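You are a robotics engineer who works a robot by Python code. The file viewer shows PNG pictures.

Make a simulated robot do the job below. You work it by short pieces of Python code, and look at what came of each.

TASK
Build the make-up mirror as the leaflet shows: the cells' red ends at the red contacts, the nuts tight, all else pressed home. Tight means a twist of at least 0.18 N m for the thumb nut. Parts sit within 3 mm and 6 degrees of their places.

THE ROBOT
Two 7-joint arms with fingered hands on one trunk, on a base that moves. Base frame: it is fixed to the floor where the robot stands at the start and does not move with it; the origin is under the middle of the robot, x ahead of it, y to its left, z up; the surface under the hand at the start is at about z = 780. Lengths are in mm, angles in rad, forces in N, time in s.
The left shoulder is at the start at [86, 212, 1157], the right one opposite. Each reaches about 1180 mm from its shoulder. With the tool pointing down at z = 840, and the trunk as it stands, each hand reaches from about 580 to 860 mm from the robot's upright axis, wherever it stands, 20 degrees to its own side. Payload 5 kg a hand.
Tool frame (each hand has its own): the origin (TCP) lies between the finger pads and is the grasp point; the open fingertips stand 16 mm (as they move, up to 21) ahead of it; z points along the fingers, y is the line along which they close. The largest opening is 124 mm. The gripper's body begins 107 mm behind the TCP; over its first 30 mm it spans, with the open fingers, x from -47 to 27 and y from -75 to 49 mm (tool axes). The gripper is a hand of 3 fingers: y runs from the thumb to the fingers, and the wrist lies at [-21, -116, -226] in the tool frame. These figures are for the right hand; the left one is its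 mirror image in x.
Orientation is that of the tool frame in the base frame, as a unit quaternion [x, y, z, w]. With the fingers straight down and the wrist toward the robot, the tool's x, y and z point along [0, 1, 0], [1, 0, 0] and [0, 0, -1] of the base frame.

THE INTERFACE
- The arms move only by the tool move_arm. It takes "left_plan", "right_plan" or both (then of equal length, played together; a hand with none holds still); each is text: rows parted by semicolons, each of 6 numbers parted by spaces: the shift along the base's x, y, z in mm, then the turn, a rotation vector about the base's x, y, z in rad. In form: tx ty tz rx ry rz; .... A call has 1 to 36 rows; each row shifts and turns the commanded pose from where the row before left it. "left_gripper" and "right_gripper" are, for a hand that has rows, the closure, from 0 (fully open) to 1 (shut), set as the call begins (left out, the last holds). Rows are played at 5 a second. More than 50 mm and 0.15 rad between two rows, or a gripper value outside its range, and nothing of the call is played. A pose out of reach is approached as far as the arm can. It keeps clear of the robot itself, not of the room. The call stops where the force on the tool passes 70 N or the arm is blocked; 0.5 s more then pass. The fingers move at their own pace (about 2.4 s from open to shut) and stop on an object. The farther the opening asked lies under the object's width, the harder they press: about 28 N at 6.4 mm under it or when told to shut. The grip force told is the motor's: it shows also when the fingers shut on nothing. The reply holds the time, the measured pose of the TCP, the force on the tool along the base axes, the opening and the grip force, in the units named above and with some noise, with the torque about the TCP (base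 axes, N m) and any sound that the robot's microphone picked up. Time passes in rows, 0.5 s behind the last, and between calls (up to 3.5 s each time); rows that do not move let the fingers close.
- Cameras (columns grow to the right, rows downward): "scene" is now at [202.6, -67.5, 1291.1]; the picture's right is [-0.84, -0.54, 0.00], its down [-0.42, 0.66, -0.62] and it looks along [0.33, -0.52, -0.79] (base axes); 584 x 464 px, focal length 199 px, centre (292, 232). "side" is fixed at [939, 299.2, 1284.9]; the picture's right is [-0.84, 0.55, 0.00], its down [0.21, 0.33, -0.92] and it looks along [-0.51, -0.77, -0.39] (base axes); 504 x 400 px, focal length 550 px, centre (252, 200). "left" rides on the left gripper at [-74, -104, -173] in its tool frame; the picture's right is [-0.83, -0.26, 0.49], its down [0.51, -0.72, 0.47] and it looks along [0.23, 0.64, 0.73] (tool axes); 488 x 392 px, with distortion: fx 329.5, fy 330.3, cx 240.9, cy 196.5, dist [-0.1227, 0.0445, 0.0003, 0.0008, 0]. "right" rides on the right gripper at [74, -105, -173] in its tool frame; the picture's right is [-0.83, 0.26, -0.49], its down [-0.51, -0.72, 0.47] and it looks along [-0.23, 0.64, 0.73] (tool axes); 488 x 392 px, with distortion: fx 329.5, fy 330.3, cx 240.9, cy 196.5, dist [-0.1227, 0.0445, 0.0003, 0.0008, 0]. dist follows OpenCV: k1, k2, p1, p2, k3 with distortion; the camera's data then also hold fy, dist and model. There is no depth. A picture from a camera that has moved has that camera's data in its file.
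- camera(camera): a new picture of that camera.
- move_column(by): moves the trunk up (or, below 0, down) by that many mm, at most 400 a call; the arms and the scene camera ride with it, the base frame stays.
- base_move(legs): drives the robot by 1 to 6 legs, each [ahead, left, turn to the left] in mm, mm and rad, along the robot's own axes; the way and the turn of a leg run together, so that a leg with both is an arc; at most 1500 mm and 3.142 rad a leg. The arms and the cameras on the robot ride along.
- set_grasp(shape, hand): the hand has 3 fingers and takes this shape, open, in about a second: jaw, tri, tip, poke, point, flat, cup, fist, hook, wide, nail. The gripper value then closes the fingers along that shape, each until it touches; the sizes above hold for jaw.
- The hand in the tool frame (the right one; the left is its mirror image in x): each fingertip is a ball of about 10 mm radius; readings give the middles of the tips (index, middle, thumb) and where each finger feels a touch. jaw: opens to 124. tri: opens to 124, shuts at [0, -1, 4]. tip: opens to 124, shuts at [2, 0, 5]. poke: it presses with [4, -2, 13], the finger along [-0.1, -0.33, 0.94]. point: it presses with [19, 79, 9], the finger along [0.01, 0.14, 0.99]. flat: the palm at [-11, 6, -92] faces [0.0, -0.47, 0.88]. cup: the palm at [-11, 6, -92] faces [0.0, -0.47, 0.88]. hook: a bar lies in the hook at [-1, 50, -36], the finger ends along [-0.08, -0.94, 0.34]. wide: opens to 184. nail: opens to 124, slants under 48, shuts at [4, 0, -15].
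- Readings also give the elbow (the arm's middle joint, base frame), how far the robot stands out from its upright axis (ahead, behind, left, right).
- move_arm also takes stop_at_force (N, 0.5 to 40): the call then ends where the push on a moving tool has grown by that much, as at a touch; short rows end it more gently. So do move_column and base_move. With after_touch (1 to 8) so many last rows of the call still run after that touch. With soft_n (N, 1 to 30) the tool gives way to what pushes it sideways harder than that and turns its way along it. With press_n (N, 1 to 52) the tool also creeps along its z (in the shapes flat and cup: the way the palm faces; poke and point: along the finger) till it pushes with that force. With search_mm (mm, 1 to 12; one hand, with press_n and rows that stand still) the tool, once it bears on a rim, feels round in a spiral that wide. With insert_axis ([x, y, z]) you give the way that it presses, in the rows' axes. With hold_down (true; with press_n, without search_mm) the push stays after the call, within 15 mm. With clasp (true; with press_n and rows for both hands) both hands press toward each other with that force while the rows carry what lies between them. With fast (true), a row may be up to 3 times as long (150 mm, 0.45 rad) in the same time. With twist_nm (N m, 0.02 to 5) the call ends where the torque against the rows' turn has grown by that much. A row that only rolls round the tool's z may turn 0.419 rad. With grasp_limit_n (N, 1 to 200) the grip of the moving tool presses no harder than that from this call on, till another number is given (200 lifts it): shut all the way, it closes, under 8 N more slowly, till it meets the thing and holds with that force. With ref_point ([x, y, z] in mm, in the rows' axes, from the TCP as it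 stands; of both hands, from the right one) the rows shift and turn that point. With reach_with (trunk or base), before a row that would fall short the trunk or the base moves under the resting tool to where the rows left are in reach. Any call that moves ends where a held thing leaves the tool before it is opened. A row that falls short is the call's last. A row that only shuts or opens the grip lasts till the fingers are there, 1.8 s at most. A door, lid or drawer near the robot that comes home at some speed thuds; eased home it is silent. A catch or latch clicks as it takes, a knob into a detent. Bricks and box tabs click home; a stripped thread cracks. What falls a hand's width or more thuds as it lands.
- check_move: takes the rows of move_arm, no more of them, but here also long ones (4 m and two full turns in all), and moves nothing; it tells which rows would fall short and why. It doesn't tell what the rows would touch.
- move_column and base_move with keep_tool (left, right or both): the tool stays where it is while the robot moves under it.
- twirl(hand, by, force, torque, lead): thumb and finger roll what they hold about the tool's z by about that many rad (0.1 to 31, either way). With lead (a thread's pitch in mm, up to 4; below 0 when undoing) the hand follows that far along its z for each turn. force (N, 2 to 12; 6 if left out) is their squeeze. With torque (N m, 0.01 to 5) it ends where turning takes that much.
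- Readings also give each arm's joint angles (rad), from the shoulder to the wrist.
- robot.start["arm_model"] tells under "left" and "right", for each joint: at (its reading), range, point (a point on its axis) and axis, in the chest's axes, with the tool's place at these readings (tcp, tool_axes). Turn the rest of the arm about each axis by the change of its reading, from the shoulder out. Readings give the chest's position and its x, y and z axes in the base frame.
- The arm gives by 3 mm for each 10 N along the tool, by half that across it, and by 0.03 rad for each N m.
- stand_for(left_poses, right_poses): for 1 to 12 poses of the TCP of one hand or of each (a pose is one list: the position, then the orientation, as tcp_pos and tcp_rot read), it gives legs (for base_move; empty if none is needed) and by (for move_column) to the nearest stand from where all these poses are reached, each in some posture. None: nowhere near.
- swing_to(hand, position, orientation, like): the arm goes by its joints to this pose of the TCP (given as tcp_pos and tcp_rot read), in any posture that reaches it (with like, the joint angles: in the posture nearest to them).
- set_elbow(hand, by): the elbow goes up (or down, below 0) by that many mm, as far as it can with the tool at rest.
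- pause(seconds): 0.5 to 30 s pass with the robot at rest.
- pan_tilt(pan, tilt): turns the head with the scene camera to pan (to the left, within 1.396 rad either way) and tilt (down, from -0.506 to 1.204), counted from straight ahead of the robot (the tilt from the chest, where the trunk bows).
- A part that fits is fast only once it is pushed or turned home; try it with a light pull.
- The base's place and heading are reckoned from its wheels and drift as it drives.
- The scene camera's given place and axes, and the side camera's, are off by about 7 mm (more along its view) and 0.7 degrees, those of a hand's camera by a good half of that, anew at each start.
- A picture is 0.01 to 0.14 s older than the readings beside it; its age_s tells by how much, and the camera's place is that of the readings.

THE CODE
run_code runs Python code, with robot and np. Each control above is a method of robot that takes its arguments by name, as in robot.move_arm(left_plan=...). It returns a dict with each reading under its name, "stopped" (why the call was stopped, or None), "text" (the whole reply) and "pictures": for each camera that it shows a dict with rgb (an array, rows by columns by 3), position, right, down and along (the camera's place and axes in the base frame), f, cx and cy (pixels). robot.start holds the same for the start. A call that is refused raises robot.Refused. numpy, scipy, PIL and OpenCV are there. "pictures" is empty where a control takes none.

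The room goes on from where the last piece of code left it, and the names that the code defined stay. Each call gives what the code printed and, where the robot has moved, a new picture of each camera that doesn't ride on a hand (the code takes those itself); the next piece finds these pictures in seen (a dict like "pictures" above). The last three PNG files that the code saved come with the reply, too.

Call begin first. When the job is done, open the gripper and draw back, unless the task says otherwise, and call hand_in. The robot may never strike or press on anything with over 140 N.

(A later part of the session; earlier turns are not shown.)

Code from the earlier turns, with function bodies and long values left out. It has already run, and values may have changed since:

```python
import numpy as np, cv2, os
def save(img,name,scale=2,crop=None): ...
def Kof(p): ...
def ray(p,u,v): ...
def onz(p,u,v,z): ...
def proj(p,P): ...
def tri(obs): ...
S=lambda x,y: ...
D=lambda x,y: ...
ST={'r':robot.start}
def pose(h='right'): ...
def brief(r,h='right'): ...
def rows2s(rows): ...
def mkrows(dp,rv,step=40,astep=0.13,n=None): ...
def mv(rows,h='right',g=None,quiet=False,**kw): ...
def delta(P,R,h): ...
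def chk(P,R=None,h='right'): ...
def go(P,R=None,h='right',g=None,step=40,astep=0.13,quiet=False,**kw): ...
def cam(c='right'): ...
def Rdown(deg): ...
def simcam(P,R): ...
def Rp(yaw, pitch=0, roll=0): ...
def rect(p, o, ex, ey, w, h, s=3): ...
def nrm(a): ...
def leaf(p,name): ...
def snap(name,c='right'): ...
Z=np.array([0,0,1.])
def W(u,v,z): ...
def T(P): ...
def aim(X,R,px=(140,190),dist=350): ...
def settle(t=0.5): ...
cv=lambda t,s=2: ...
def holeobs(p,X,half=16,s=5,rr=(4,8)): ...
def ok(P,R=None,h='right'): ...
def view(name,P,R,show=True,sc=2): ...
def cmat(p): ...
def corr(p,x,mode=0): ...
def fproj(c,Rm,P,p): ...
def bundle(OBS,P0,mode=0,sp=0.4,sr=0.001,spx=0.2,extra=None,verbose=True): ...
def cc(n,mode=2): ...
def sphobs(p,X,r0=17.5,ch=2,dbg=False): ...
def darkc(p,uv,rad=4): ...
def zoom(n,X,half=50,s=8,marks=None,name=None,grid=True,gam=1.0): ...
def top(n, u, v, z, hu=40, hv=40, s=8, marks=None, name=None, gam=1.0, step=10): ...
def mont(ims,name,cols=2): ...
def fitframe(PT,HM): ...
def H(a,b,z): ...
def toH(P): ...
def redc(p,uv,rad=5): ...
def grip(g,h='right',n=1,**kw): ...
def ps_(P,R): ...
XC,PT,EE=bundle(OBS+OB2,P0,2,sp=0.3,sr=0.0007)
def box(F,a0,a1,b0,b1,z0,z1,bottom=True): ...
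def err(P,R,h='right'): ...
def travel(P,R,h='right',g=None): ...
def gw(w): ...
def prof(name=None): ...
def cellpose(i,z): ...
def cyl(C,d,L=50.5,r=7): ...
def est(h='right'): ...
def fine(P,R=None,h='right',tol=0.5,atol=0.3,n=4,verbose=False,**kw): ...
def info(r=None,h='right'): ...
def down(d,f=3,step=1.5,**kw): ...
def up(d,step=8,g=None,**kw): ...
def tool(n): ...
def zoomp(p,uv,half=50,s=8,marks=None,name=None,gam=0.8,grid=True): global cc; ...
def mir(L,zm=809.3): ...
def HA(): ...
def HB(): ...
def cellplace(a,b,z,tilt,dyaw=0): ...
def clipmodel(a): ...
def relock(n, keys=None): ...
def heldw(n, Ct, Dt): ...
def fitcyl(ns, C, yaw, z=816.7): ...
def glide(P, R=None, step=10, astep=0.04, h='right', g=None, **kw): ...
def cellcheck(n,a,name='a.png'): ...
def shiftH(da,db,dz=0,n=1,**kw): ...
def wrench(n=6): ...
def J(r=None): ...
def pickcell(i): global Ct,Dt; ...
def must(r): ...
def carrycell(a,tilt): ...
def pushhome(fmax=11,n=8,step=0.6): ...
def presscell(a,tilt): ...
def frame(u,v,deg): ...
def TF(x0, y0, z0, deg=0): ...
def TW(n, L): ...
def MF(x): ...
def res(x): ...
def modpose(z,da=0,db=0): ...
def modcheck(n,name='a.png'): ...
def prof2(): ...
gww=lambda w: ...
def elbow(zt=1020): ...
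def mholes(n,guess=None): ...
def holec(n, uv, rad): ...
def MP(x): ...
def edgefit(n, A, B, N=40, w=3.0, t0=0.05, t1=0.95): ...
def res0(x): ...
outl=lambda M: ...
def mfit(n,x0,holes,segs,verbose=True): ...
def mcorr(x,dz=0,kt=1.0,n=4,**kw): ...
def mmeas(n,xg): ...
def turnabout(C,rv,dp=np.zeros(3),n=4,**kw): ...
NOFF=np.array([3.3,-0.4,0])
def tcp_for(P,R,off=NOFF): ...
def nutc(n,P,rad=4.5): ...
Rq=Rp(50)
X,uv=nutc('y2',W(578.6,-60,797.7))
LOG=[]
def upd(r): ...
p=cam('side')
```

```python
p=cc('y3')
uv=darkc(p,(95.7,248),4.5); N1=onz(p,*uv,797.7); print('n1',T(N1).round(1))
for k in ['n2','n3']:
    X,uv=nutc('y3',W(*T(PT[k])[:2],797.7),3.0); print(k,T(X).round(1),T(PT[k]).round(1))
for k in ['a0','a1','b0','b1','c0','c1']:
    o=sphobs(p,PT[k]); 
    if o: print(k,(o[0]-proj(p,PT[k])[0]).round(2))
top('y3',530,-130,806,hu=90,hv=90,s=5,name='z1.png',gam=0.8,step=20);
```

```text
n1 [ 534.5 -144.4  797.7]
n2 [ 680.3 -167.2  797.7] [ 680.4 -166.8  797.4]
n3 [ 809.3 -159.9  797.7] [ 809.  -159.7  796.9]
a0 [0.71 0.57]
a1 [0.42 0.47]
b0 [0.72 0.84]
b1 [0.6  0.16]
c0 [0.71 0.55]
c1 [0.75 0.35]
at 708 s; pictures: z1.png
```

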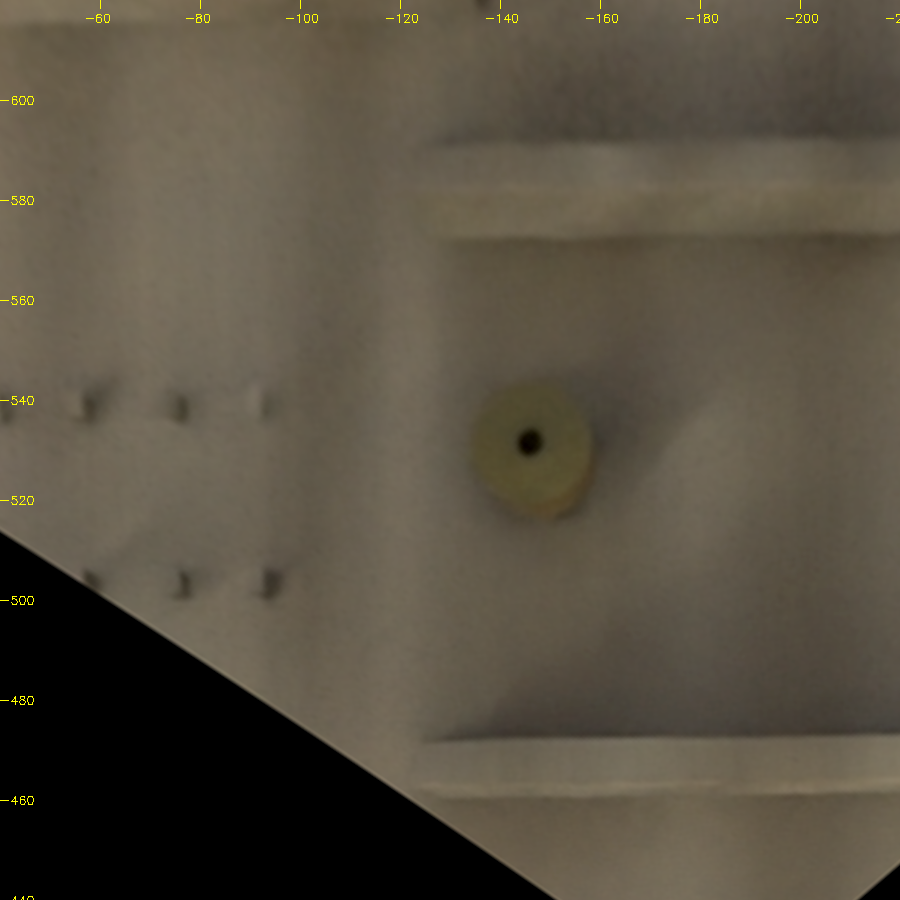

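```python
def nut_over(N,Rq,n,zs=(850,812)):
    for z in zs:
        P=tcp_for(np.r_[N[:2],z],Rq)
        if z>=840: travel(P,Rq)
        else: must(go(P,Rq,step=8,quiet=True,stop_at_force=4)); settle()
        snap(n); X,uv=nutc(n,np.r_[N[:2],797.7]); p=cc(n)
        dark=p['rgb'][int(round(uv[1])),int(round(uv[0]))]
        print(z,'nut',T(X).round(1),'dark',dark); 
        if np.linalg.norm(X[:2]-N[:2])>2.5 or dark.max()>60: print('nut not there?'); break
        N=(N+X)/2
    zoom(n,(244,230),half=130,s=4,marks=cyl(np.r_[N[:2],792],Z,12,12),name='z1.png',grid=False,gam=0.8); info(); J()
    return N
Rq=Rp(38)
travel(W(535,-145,890),Rq)
N1=nut_over(N1,Rq,'y4')
```

```text
850 nut [ 535.1 -144.3  797.7] dark [4 2 0]
812 nut [ 533.8 -143.4  797.7] dark [4 1 0]
t 714.3 T [ 538.  -144.7  812.8] H [ 10.9 327. ] F [-0.25, 0.35, 0.16] M [0.0, 0.0, 0.01] w 35.4 gf 0.1 touch None | 
   J [-0.096, 0.792, -0.024, 2.098, 0.937, -1.028, -0.328] elbow [ 150. -535. 1031.]
at 714 s; pictures: scene, side, z1.png
```

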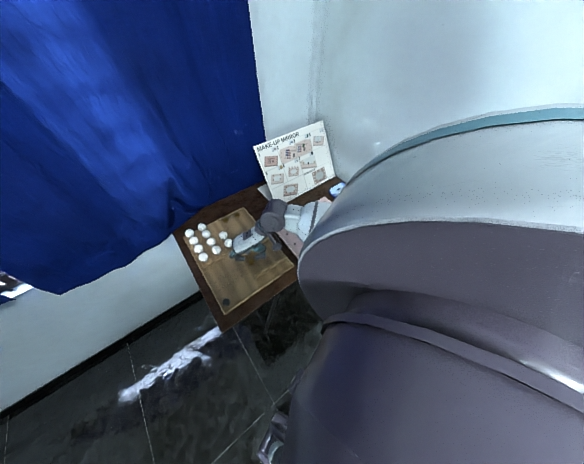

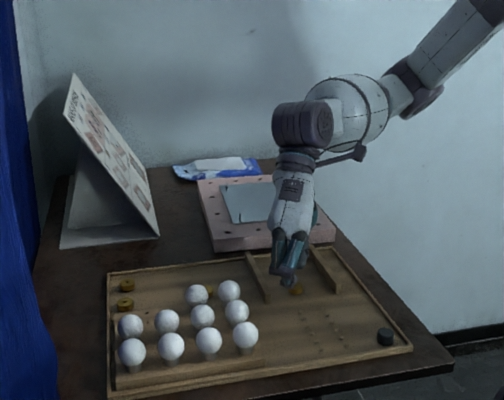

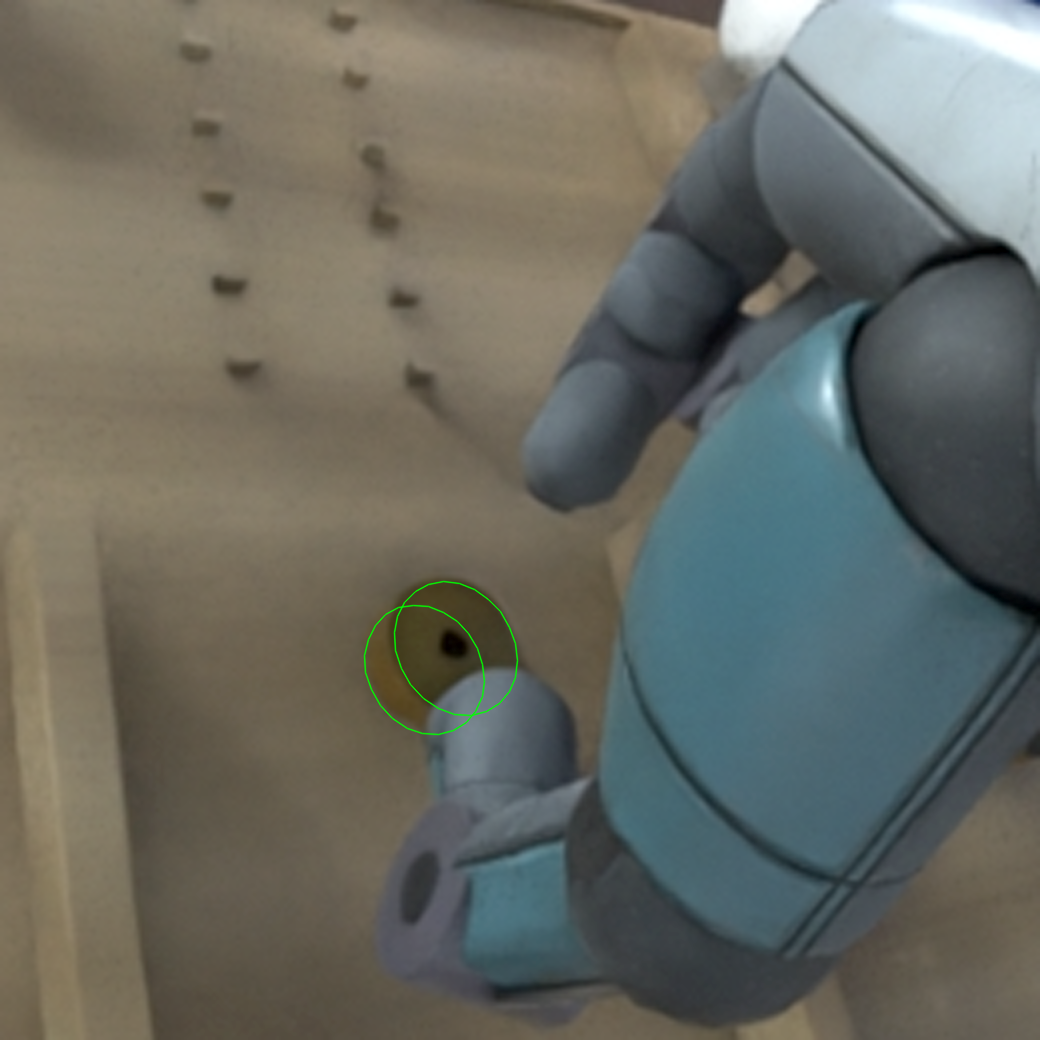

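```python
NOFF=np.array([4.0,-0.7,0])
def nut_tool(n,zt,guess=(4,-0.7),rad=5.5):
    # the nut's hole (top face) in the tool frame, its top being at tool z = zt
    q=tool(n); uv=darkc(q,proj(q,np.array([guess[0],guess[1],zt]))[0],rad); return onz(q,*uv,zt),uv
def nut_down(N,Rq,n):
    must(go(tcp_for(np.r_[N[:2],797],Rq),Rq,step=5,quiet=True,stop_at_force=4)); settle()
    for it in range(2):
        snap(n); X,uv=nut_tool(n,est()[0][2]-797.7); e=X[:2]-NOFF[:2]; print('off',e.round(2))
        if np.linalg.norm(e)<0.9: break
        if np.linalg.norm(e)>5: raise RuntimeError('far off')
        d=pose()[1].apply([e[0],e[1],0]); d[2]=-1; must(mv([list(d)+[0,0,0],[0]*6,[0]*6],quiet=True))
    z=est()[0][2]
    must(down(z-786,f=3,step=2.0))
    r=down(8,f=2.8,step=0.8); settle(); info()
    snap(n); X,uv=nut_tool(n,est()[0][2]-797.7); print('off',(X[:2]-NOFF[:2]).round(2),X.round(1), ST['r']['right_fingertips'])
    zoom(n,(244,235),half=70,s=7,name='z1.png',grid=True,gam=0.7)
nut_down(N1,Rq,'y5')
```

```text
off [-0.39  1.4 ]
off [-0.79  1.03]
t 718.7 T [ 539.1 -145.2  785.4] H [ 12.  326.5] F [-0.2, 1.1, -0.3] M [0.02, -0.02, 0.02] w 35.4 gf 0.0 touch None | 
t 721.0 T [ 539.8 -143.9  780.7] H [ 12.6 327.9] F [-0.5, -0.6, 1.0] M [0.01, -0.03, -0.02] w 35.7 gf 0.1 touch [[8.9, 21.8, -3.6], None, None] | stopped in row 9 (right hand): the force on the tool changed by as much as was asked; the commanded pose now lies on the row's line, as far along as the tool got
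t 721.5 T [ 539.7 -143.7  781. ] H [ 12.5 328.1] F [-0.37, 0.05, 1.58] M [0.07, -0.04, -0.03] w 35.1 gf 0.0 touch [[8.8, 21.6, -3.6], None, None] | 
off [ 0.86 -2.2 ] [  4.9  -2.9 -16.4] [[3.8, 28.6, -13.8], [-13.0, -3.9, -56.8], [2.9, -28.6, -16.9]]
at 721 s; pictures: scene, side, z1.png
```

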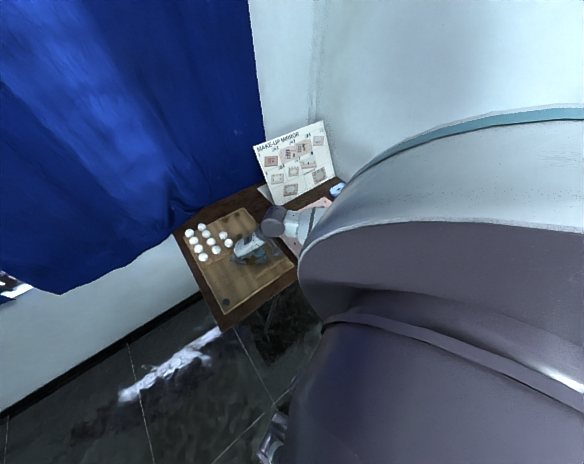

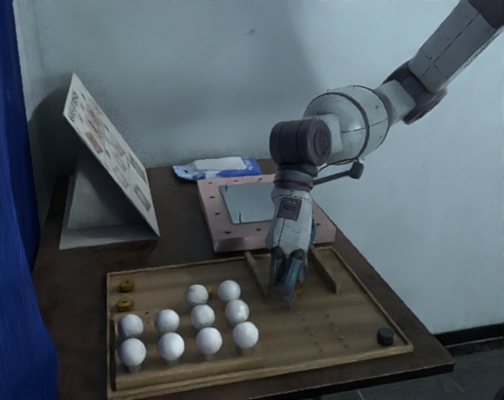

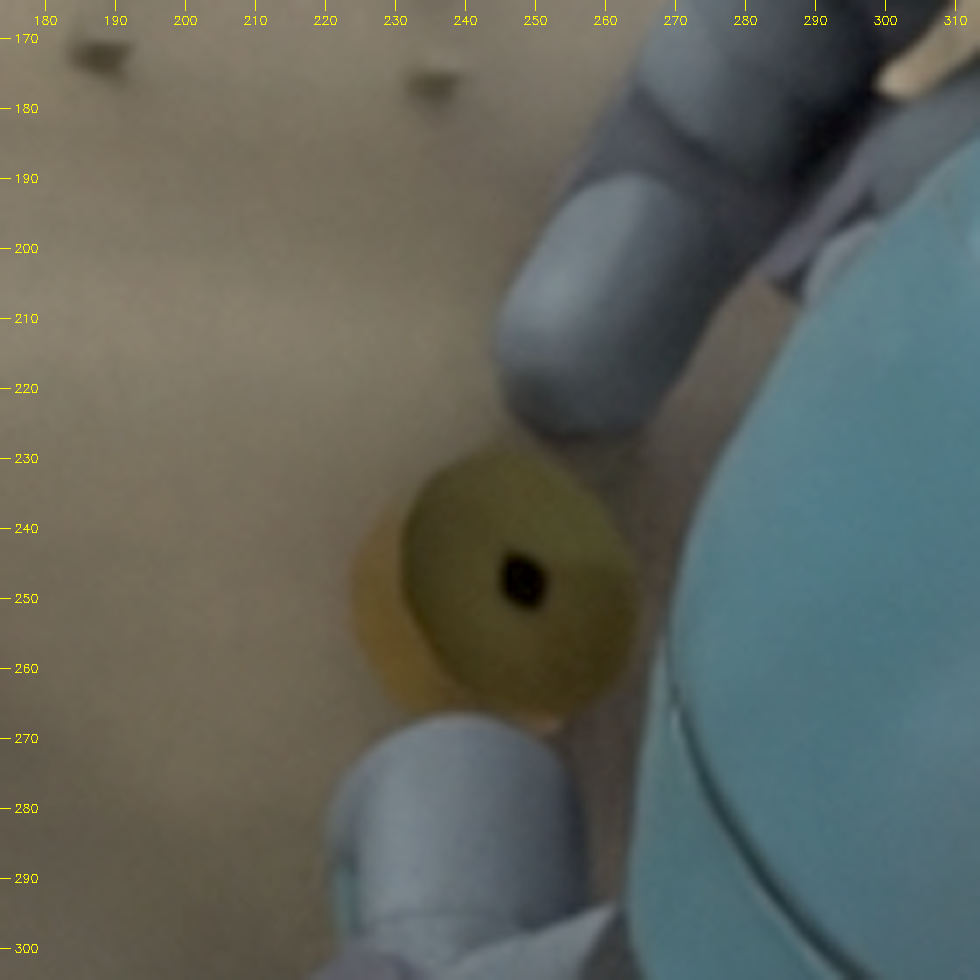

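```python
r=mv([[0]*6]*8,g=1.0,quiet=True,grasp_limit_n=5,press_n=3); info(r)
r=settle(); info(r); print(r['right_fingertips'])
if r['right_grip_force']<3:
    r=mv([[0]*6]*8,quiet=True); info(r)
snap('y6'); X,uv=nut_tool('y6',est()[0][2]-797.7); print(X.round(1),uv.round(1))
a=zoom('y6',(244,240),half=45,s=7,gam=0.7)
r=up(24,step=6); settle(); info(); print(ST['r']['right_fingertips'])
snap('y7'); X2,uv=nut_tool('y7',X[2]); print(X2.round(1),uv.round(1))
b=zoom('y7',(244,240),half=45,s=7,gam=0.7); mont([a,b],'z1.png')
```

```text
t 724.6 T [ 538.5 -143.6  780.6] H [ 11.3 328.1] F [0.17, -0.53, 3.03] M [0.03, 0.0, -0.05] w 18.7 gf 4.9 touch [[6.5, 9.6, -12.2], None, [3.0, -14.6, -17.2]] | 
t 725.1 T [ 538.5 -143.6  780.6] H [ 11.3 328.1] F [0.16, -0.04, 3.06] M [0.01, -0.02, -0.02] w 18.7 gf 5.0 touch [[7.0, 9.6, -11.6], None, [3.1, -14.3, -17.0]] | 
[[6.4, 17.1, -14.5], [-12.8, -3.9, -69.5], [3.0, -21.8, -16.9]]
[  5.3  -1.7 -17.1] [248.8 245.3]
t 726.3 T [ 540.1 -145.1  804.3] H [ 13.  326.6] F [-0.1, -0.8, 0.3] M [-0.01, -0.01, 0.0] w 18.2 gf 5.1 touch [[5.0, 11.0, -15.2], None, [3.8, -12.8, -17.0]] | 
t 726.8 T [ 540.2 -145.   804.2] H [ 13.1 326.8] F [-0.09, -0.06, -0.57] M [0.0, 0.01, 0.03] w 18.2 gf 5.4 touch [[5.6, 10.3, -15.2], None, [3.1, -13.4, -17.4]] | 
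[[5.6, 17.3, -14.1], [-12.8, -3.9, -69.5], [3.0, -21.8, -16.9]]
[  5.4  -1.8 -17.1] [248.6 245.4]
at 727 s; pictures: scene, side, z1.png
```

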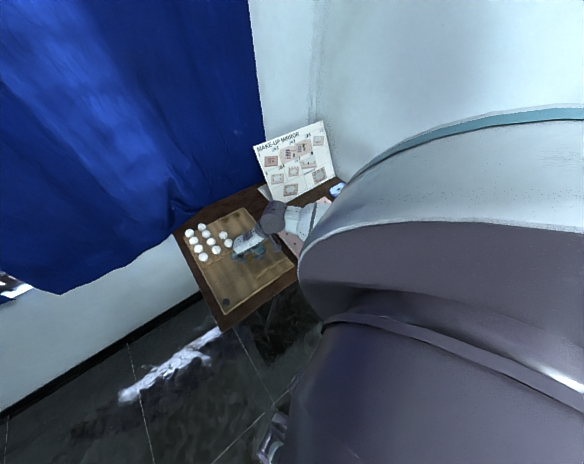

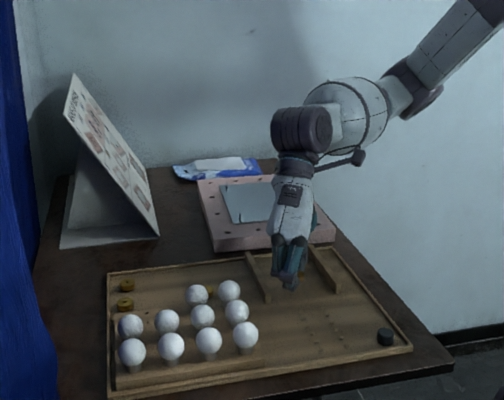

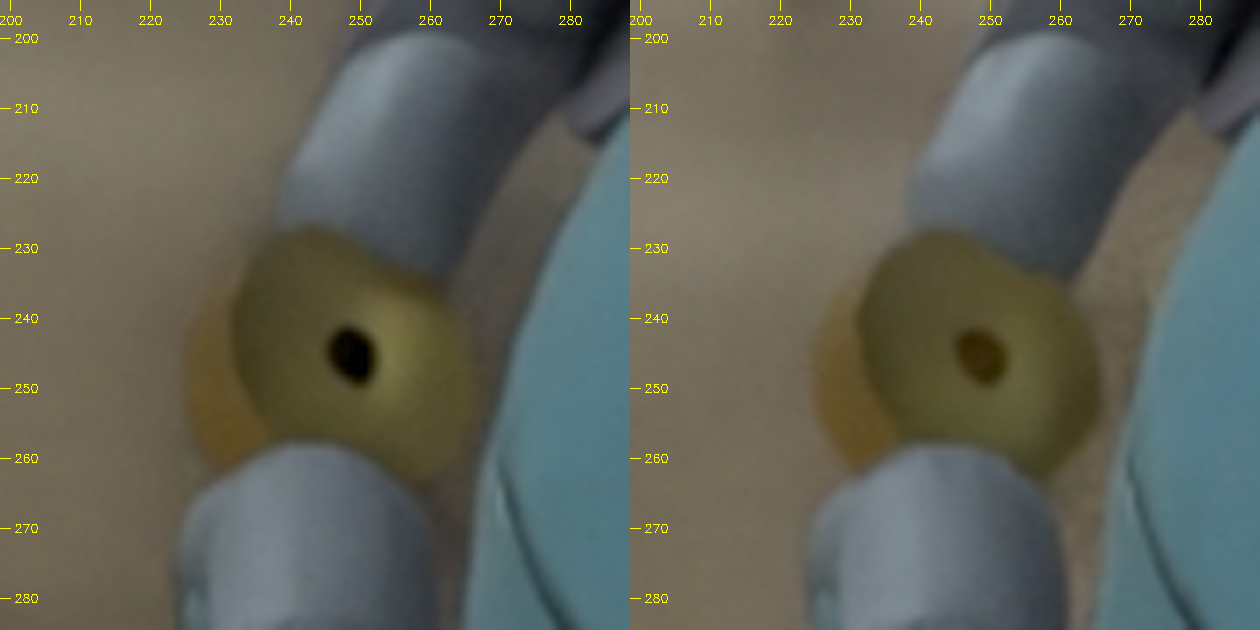

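```python
NT=X2.copy()
must(glide(np.r_[est()[0][:2],858],step=9))
Rs=Rp(-10)
S1=H(58,89,824.5)
Pt=tcp_for(np.r_[S1[:2],852],Rs,np.r_[NT[:2],0]); print(ok(Pt,Rs))
must(glide(Pt,Rs,step=12,astep=0.04)); settle(); info(); J()
snap('y8'); relock('y8'); X,uv=nut_tool('y8',NT[2]); print(X.round(1),uv.round(1))
zoom('y8',(230,250),half=80,s=6,marks=cyl(H(58,89,818.9),Z,11.2,2.5),gam=0.7,name='z1.png');
```

```text
t 729.1 T [ 539.9 -144.   857.8] H [ 12.8 327.7] F [-0.1, -0.2, -0.4] M [0.03, -0.04, 0.01] w 18.2 gf 5.1 touch [[5.7, 10.0, -15.3], None, [3.2, -12.1, -16.7]] | 
True
t 734.2 T [ 579.7 -388.7  850.4] H [61.5 84.7] F [0.9, 0.1, -0.4] M [0.0, 0.01, -0.02] w 18.2 gf 5.3 touch [[5.9, 10.5, -15.5], None, [2.2, -12.8, -17.2]] | 
t 734.7 T [ 579.8 -388.4  850.6] H [61.6 85. ] F [-0.03, 0.26, -0.64] M [-0.01, 0.0, 0.04] w 18.2 gf 4.8 touch [[4.5, 9.5, -14.9], None, [2.8, -13.5, -17.0]] | 
   J [-0.358, 0.656, 0.515, 2.075, 0.712, -1.079, 0.143] elbow [  39. -538. 1034.]
relock y8 ['L1', 'L2', 'L3', 'B2'] shift [-0.69 -0.57  0.11] rot mrad [ 0.2 -0.  -0.4] rms 0.1
[  5.8  -2.1 -17.1] [248.  245.4]
at 735 s; pictures: scene, side, z1.png
```

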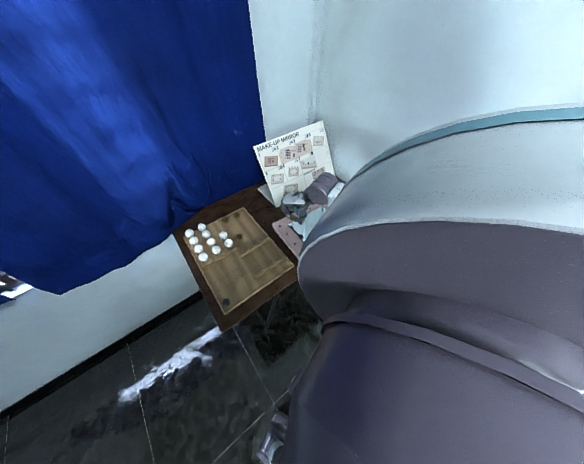

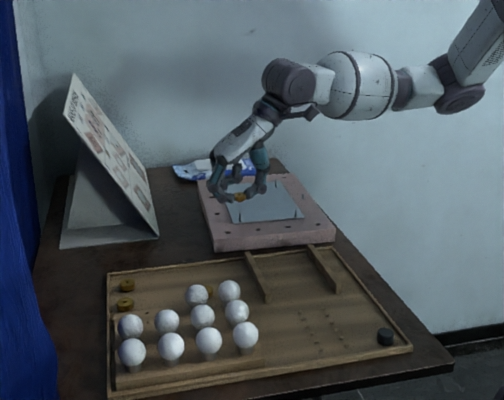

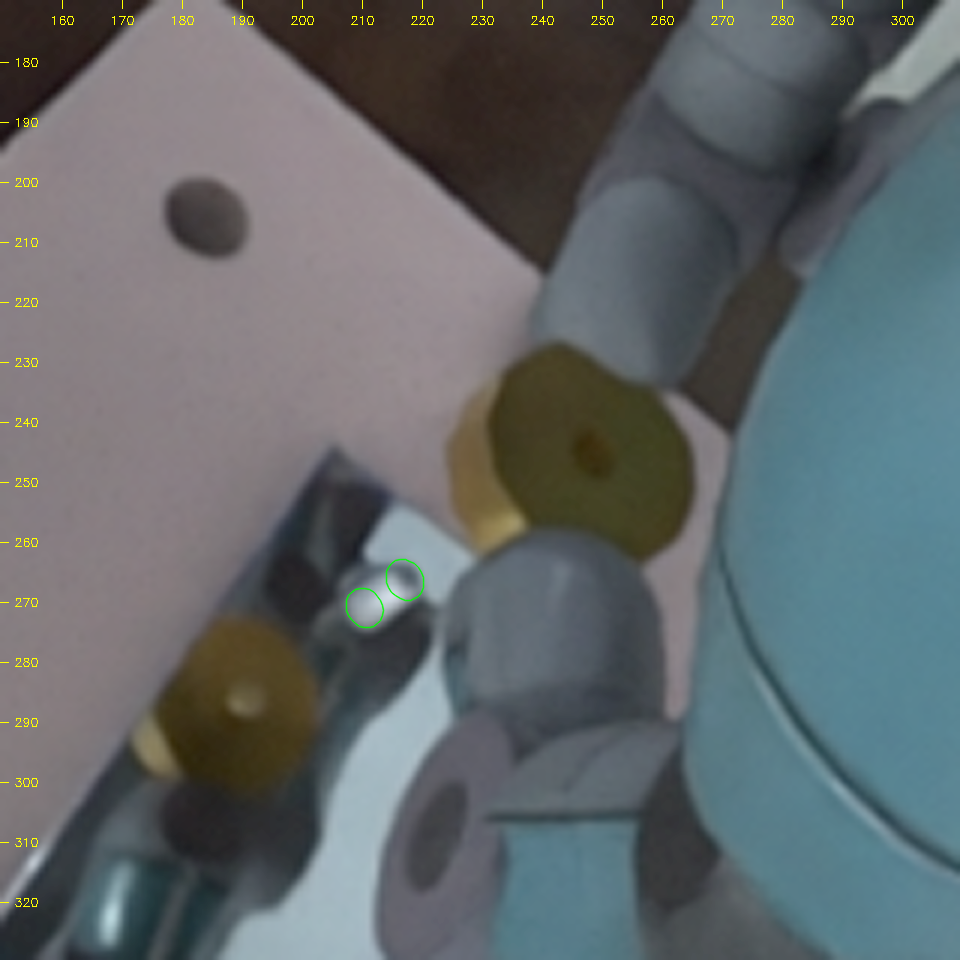

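```python
ZM=813.3
def nut_err(n,S,keys=None):
    settle(); snap(n); relock(n,keys); X,uv=nut_tool(n,NT[2],guess=NT[:2])
    Pw,Pb=TW(n,[X,X+[0,0,11.7]]); e=toH(Pb)-toH(S); print(' nut tool',X.round(1),'bottom-stud',e.round(2))
    return e,Pb
e,Pb=nut_err('y8',S1)
p=cc('y8'); print('refl pred',proj(p,mir([Pb],ZM)[0]).round(1),'seen 190.5,286 ->',toH(onz(p,190.6,286,2*ZM-Pb[2])).round(1))
r=shiftH(-e[0],-e[1],-(e[2]-7),n=5); info(r)
e,Pb=nut_err('y9',S1)
r=shiftH(-e[0]*0.8,-e[1]*0.8,-(e[2]-3),n=3); info(r)
e,Pb=nut_err('y10',S1)
zoom('y10',(230,250),half=60,s=8,marks=cyl(H(58,89,818.9),Z,11.2,2.5)+mir([Pb],ZM),gam=0.7,name='z1.png');
```

```text
relock y8 ['L1', 'L2', 'L3', 'B2'] shift [-0.65 -0.57  0.19] rot mrad [-0.1  0.  -0.2] rms 0.09
 nut tool [  5.8  -2.  -17.1] bottom-stud [-0.47 -0.27 31.4 ]
refl pred [[188.4 286.7]] seen 190.5,286 -> [ 59.3  87.5 770.7]
t 736.5 T [ 580.4 -390.   826. ] H [62.3 83.4] F [-0.3, 0.0, 0.0] M [0.02, 0.02, 0.03] w 18.4 gf 5.1 touch [[4.7, 10.4, -15.7], None, [2.4, -13.9, -16.3]] | 
relock y9 ['L1', 'L2', 'L3', 'B2'] shift [-0.73  0.1   0.13] rot mrad [ 0.7 -0.3 -1.8] rms 0.17
 nut tool [  5.5  -1.8 -17.1] bottom-stud [ 1.   -0.64  7.99]
t 737.9 T [ 581.  -390.5  820.8] H [62.9 82.9] F [0.1, 1.1, 0.0] M [-0.03, -0.03, 0.0] w 18.4 gf 5.2 touch [[4.9, 9.4, -15.1], None, [3.4, -14.1, -16.3]] | 
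relock y10 ['L1', 'L2', 'L3', 'B2'] shift [-1.05  0.65  0.64] rot mrad [ 0.8 -0.5 -1.6] rms 0.19
 nut tool [  5.5  -1.9 -17.1] bottom-stud [ 0.36 -0.17  2.64]
at 738 s; pictures: scene, side, z1.png
```

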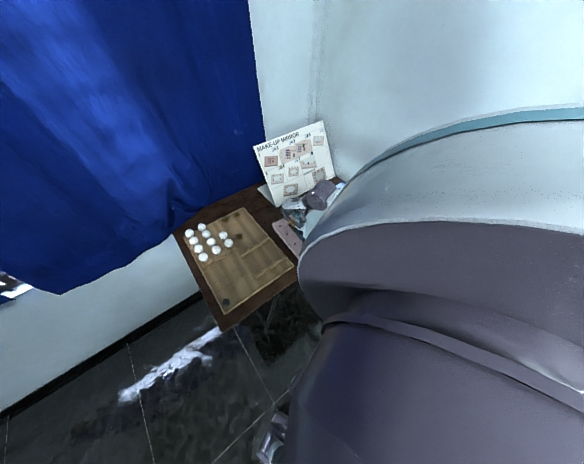

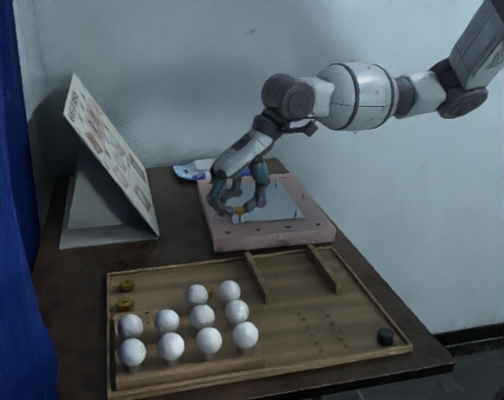

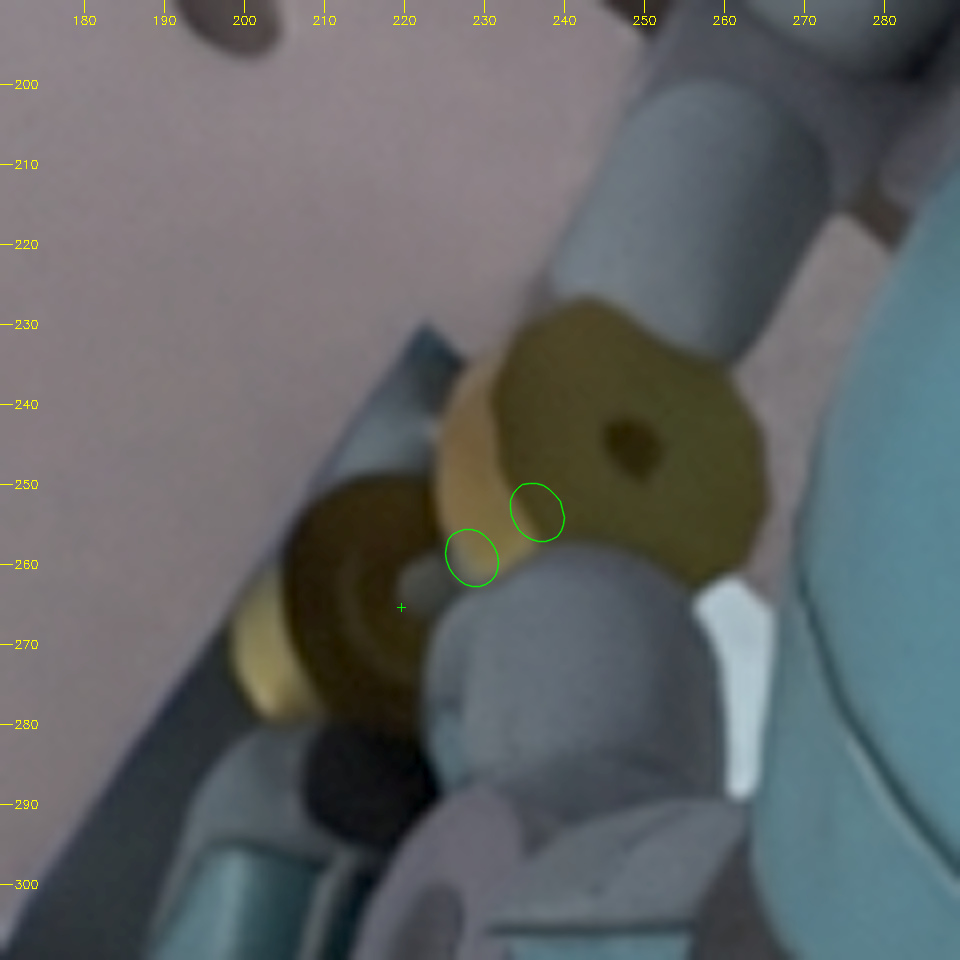

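```python
r=down(9,f=2.6,step=0.6); settle(); info()
e,Pb=nut_err('y11',S1)
zoom('y11',(230,250),half=60,s=8,marks=cyl(H(58,89,818.9),Z,11.2,2.5)+mir([Pb],ZM),gam=0.7,name='z1.png');
p=cam('side'); zoomp(p,(240,212),half=30,s=14,name='z2.png');
```

```text
t 741.5 T [ 578.7 -389.6  815.8] H [60.6 83.8] F [1.3, -0.9, -1.2] M [0.0, 0.06, 0.0] w 17.9 gf 4.8 touch [[4.9, 10.6, -15.1], None, [3.4, -13.9, -16.2]] | stopped in row 13 (right hand): the force on the tool changed by as much as was asked; the commanded pose now lies on the row's line, as far along as the tool got
t 742.0 T [ 578.7 -389.6  815.8] H [60.6 83.8] F [0.28, -0.15, -1.27] M [0.01, -0.01, -0.03] w 17.9 gf 5.3 touch [[4.5, 10.0, -15.4], None, [3.6, -13.9, -16.8]] | 
relock y11 ['L1', 'L2', 'L3', 'B2'] shift [-0.07 -0.21 -0.51] rot mrad [ 0.7 -0.3 -1.3] rms 0.16
 nut tool [  5.7  -2.7 -17.1] bottom-stud [-0.93  0.43 -4.75]
at 743 s; pictures: scene, side, z1.png, z2.png
```

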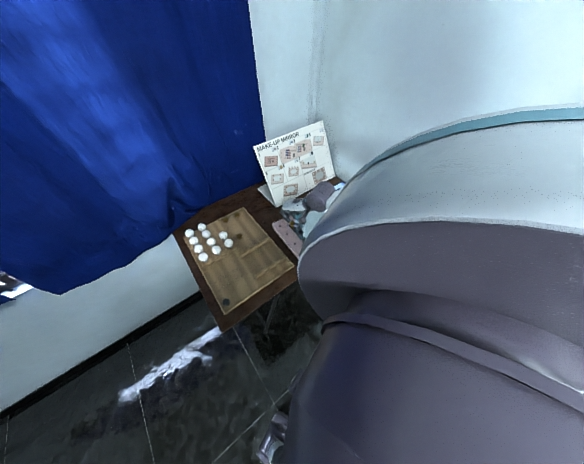

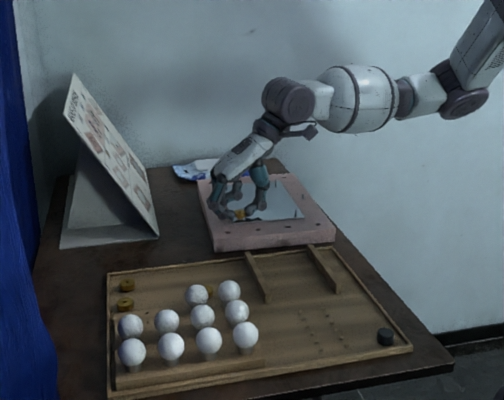

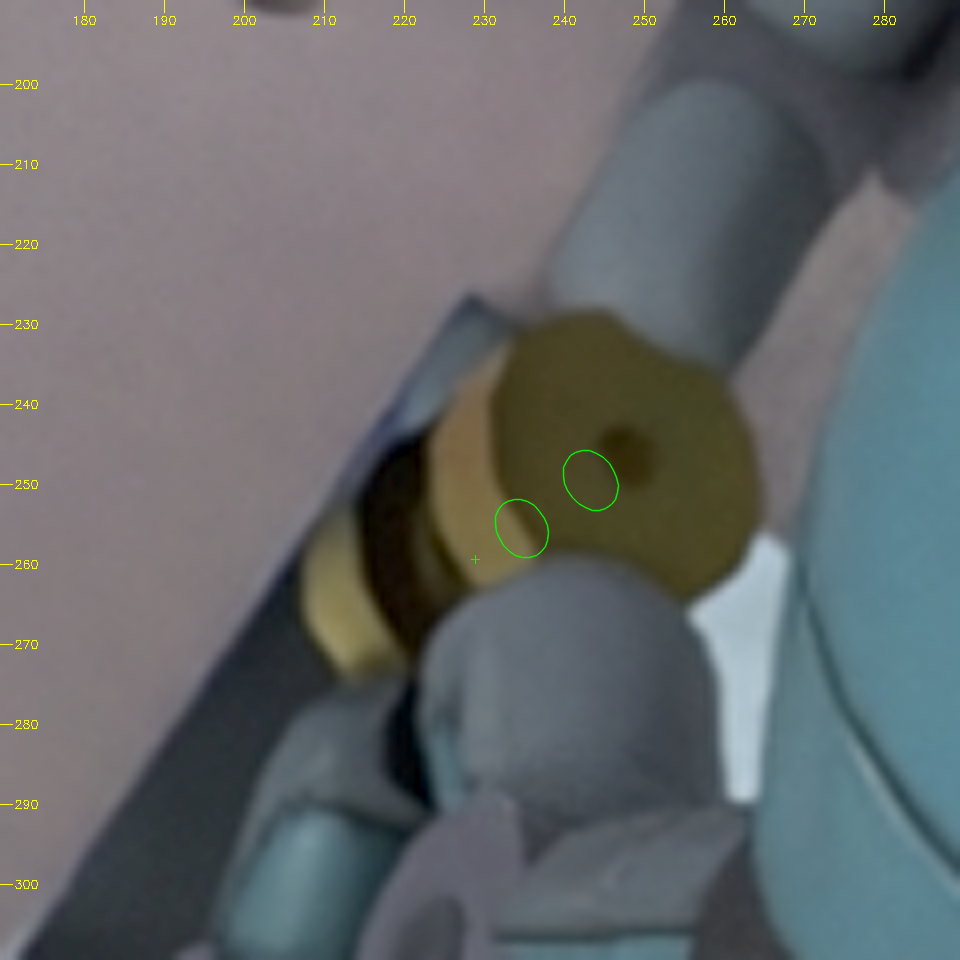

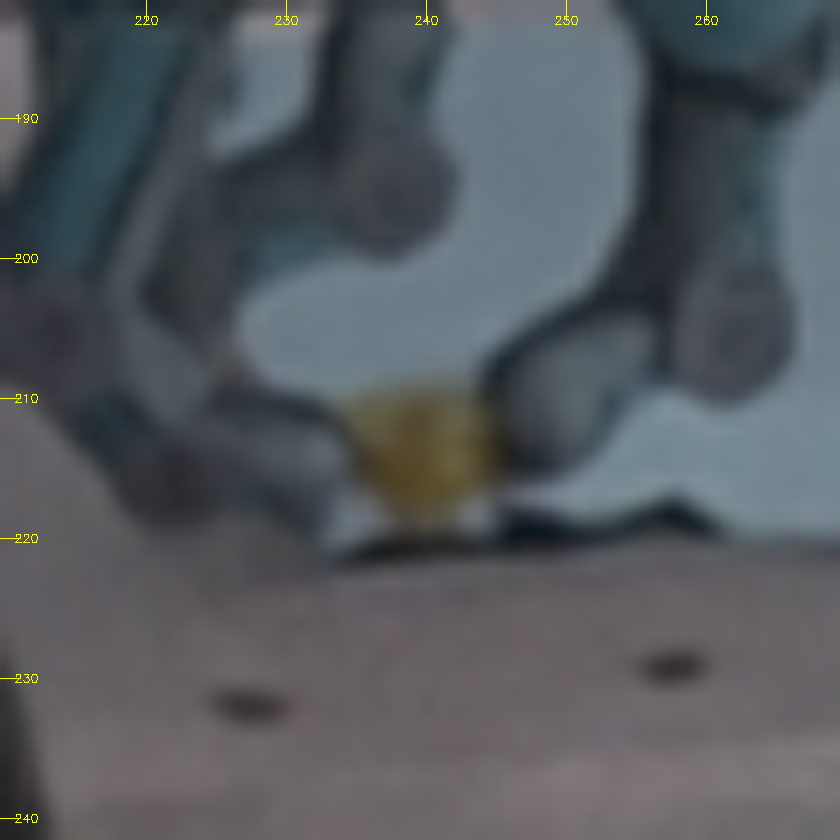

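```python
def nut_z(n,S,keys=None):
    # height of the nut's top, from its hole seen on the stud's axis
    settle(); snap(n); relock(n,keys); p=cc(n); o=np.array(p['position'])
    uv=darkc(p,proj(p,np.r_[S[:2],NZ[0]])[0],5.5); _,d=ray(p,*uv)
    t=(np.array(S[:2])-o[:2])@d[:2]/(d[:2]@d[:2]); P=o+t*d
    print(' nut top z %.2f  miss %.2f'%(P[2],np.linalg.norm(P[:2]-S[:2])),uv.round(1)); NZ[0]=P[2]; return P[2]
NZ=[831.5]
nut_z('y12',S1)
r=upd(robot.twirl(hand='right',by=6.28,force=6,torque=0.2,lead=0.8)); info(r)
print([l for l in r['text'].split('\n') if not l.startswith(('left_','right_','trunk','robot','stands','chest','head'))])
nut_z('y13',S1); print(ST['r']['right_fingertips'])
zoom('y13',(230,250),half=60,s=8,marks=cyl(H(58,89,818.9),Z,11.2,2.5),gam=0.7,name='z1.png');
p=cam('side'); zoomp(p,(240,212),half=30,s=14,name='z2.png');
```

```text
relock y12 ['L1', 'L2', 'L3', 'B2'] shift [-0.09 -0.23 -0.44] rot mrad [ 0.8 -0.3 -1.4] rms 0.18
 nut top z 830.29  miss 0.03 [248.  246.2]
t 769.4 T [ 579.  -389.4  813.8] H [60.9 84. ] F [-0.4, 0.5, 0.7] M [-0.01, 0.03, 0.03] w 24.9 gf 0.1 touch None | fingers rolled: 6.283 / strokes: 13
['clock: 769.4', 'fingers rolled: 6.283', 'strokes: 13']
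relock y13 ['L1', 'L2', 'L3', 'B2'] shift [-0.37  0.57  0.35] rot mrad [ 0.9 -0.3 -1. ] rms 0.12
 nut top z 829.42  miss 0.29 [248.6 246.5]
[[4.3, 24.1, -14.0], [-13.1, -4.0, -57.3], [1.2, -24.6, -16.0]]
at 770 s; pictures: scene, side, z1.png, z2.png
```

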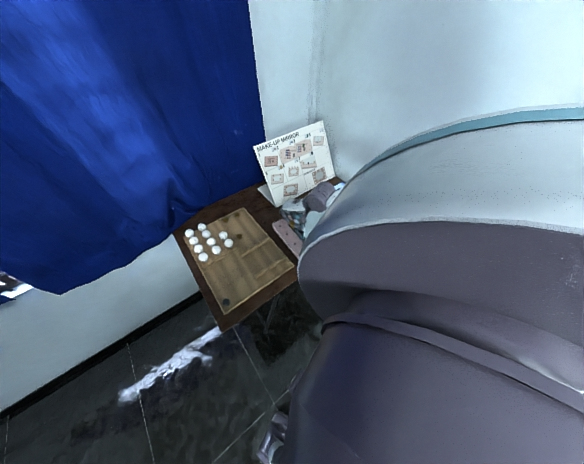

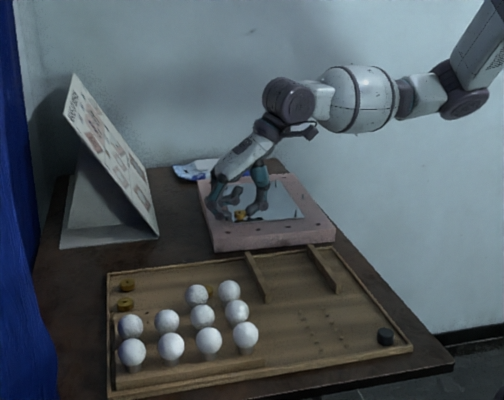

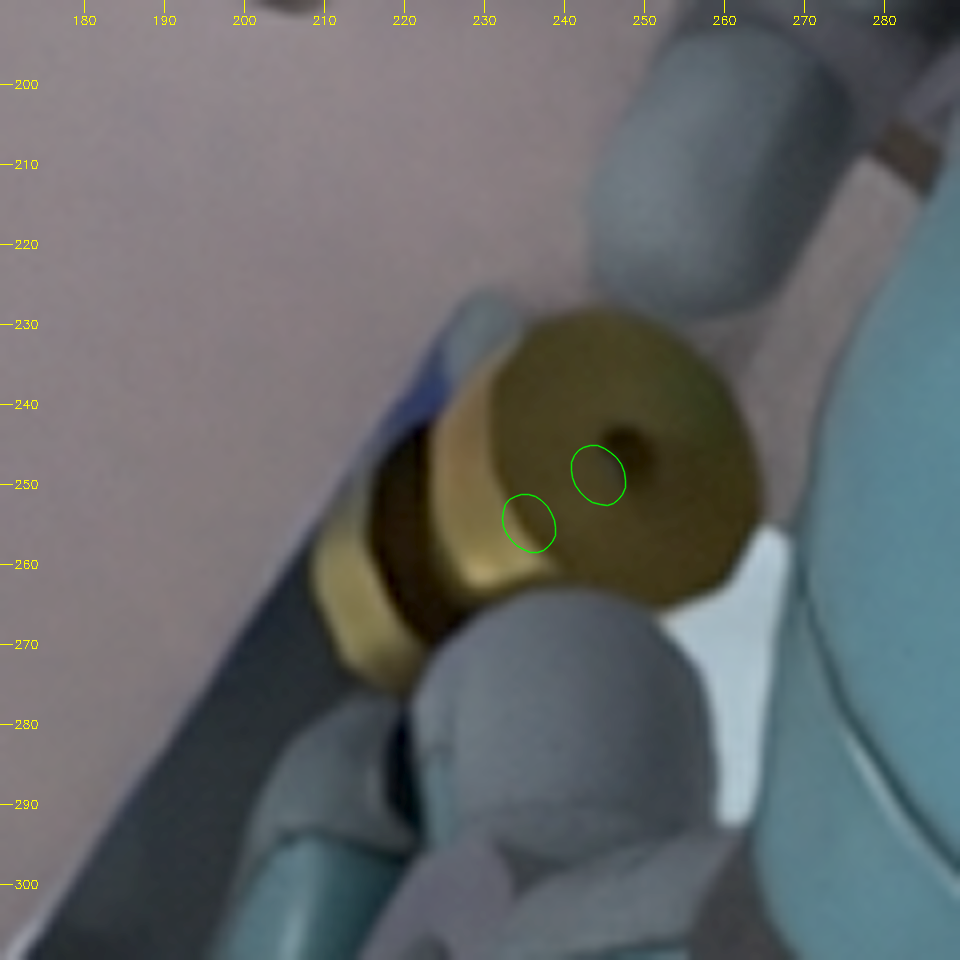

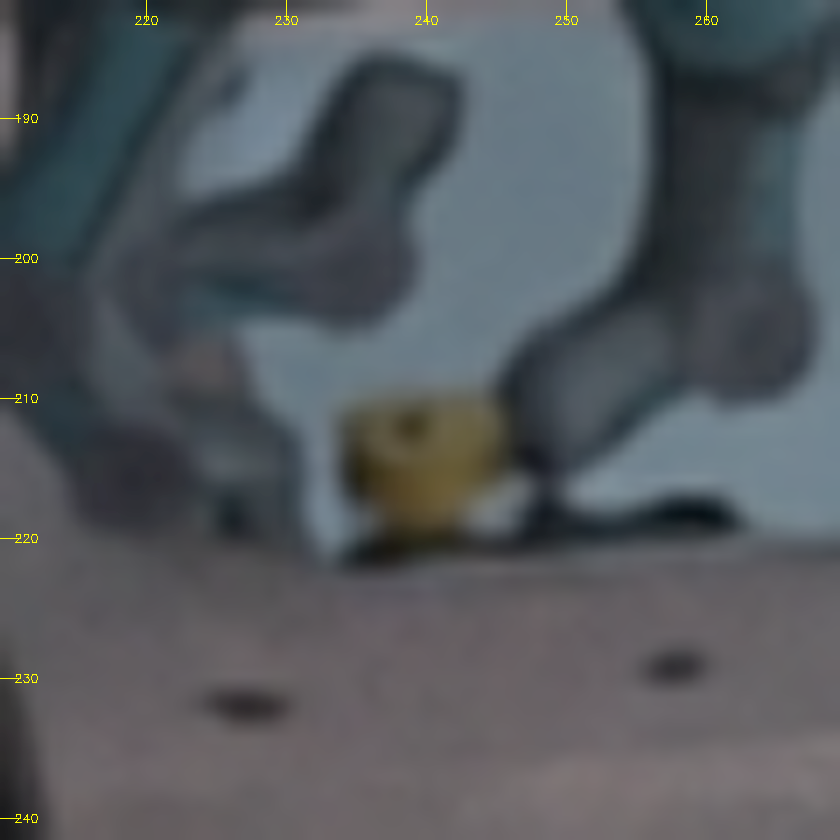

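```python
def extra(r): return [l for l in r['text'].split('\n') if not l.startswith(('left_','right_','trunk','robot','stands','chest','head','clock'))]
def nut_centre(n,dz=0,tgt=(3.6,-0.8)):
    zt=est()[0][2]-NZ[0]; X,uv=nut_tool(n,zt); e=X[:2]-np.array(tgt); print(' nut in tool',X.round(1))
    d=pose()[1].apply([e[0],e[1],0]); d[2]=dz
    if np.linalg.norm(d)>0.9:
        r=mv([list(d/2)+[0,0,0]]*2+[[0]*6]*2,quiet=True,stop_at_force=5); info(r)
nut_centre('y13',-2.5)
for k in range(2):
    r=upd(robot.twirl(hand='right',by=12.0,force=6,torque=0.12,lead=0.7)); info(r)
    nut_z('y14',S1); X,uv=nut_tool('y14',est()[0][2]-NZ[0]); print(X.round(1))
    if 'torque' in ' '.join(extra(r)) or r['stopped']: break
zoom('y14',(230,250),half=60,s=8,marks=cyl(H(58,89,818.9),Z,11.2,2.5),gam=0.7,name='z1.png');
```

```text
nut in tool [  4.6  -1.6 -15.7]
t 770.8 T [ 578.  -388.6  810.4] H [59.8 84.7] F [0.74, -0.17, 0.04] M [0.01, 0.01, 0.01] w 28.6 gf 0.0 touch None | 
t 818.9 T [ 578.1 -388.4  810.2] H [59.9 84.9] F [0.84, -0.03, 0.11] M [0.03, -0.01, 0.01] w 24.7 gf 0.0 touch None | fingers rolled: 11.99 / strokes: 23
relock y14 ['L1', 'L2', 'L3', 'B2'] shift [-3.44  6.53 -0.26] rot mrad [-2.  -0.5 13.6] rms 0.79
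 nut top z 827.65  miss 0.06 [260.5 248. ]
[ -1.2   1.4 -16.9]
t 878.6 T [ 574.3 -379.5  811.2] H [55.8 93.7] F [-0.4, 0.5, 0.5] M [-0.02, 0.01, 0.02] w 38.8 gf 0.1 touch None | fingers rolled: 3.246 / strokes: 5 / stopped: it turns too hard, or the strokes slip, at about 0.10 N m
relock y14 ['L1', 'L2'] shift [-7.42  7.79 -0.82] rot mrad [-0.5 -1.   3.9] rms 1.24
 nut top z 819.09  miss 0.59 [269.3 260.2]
[-0.8 -2.6 -7.7]
at 879 s; pictures: scene, side, z1.png
```

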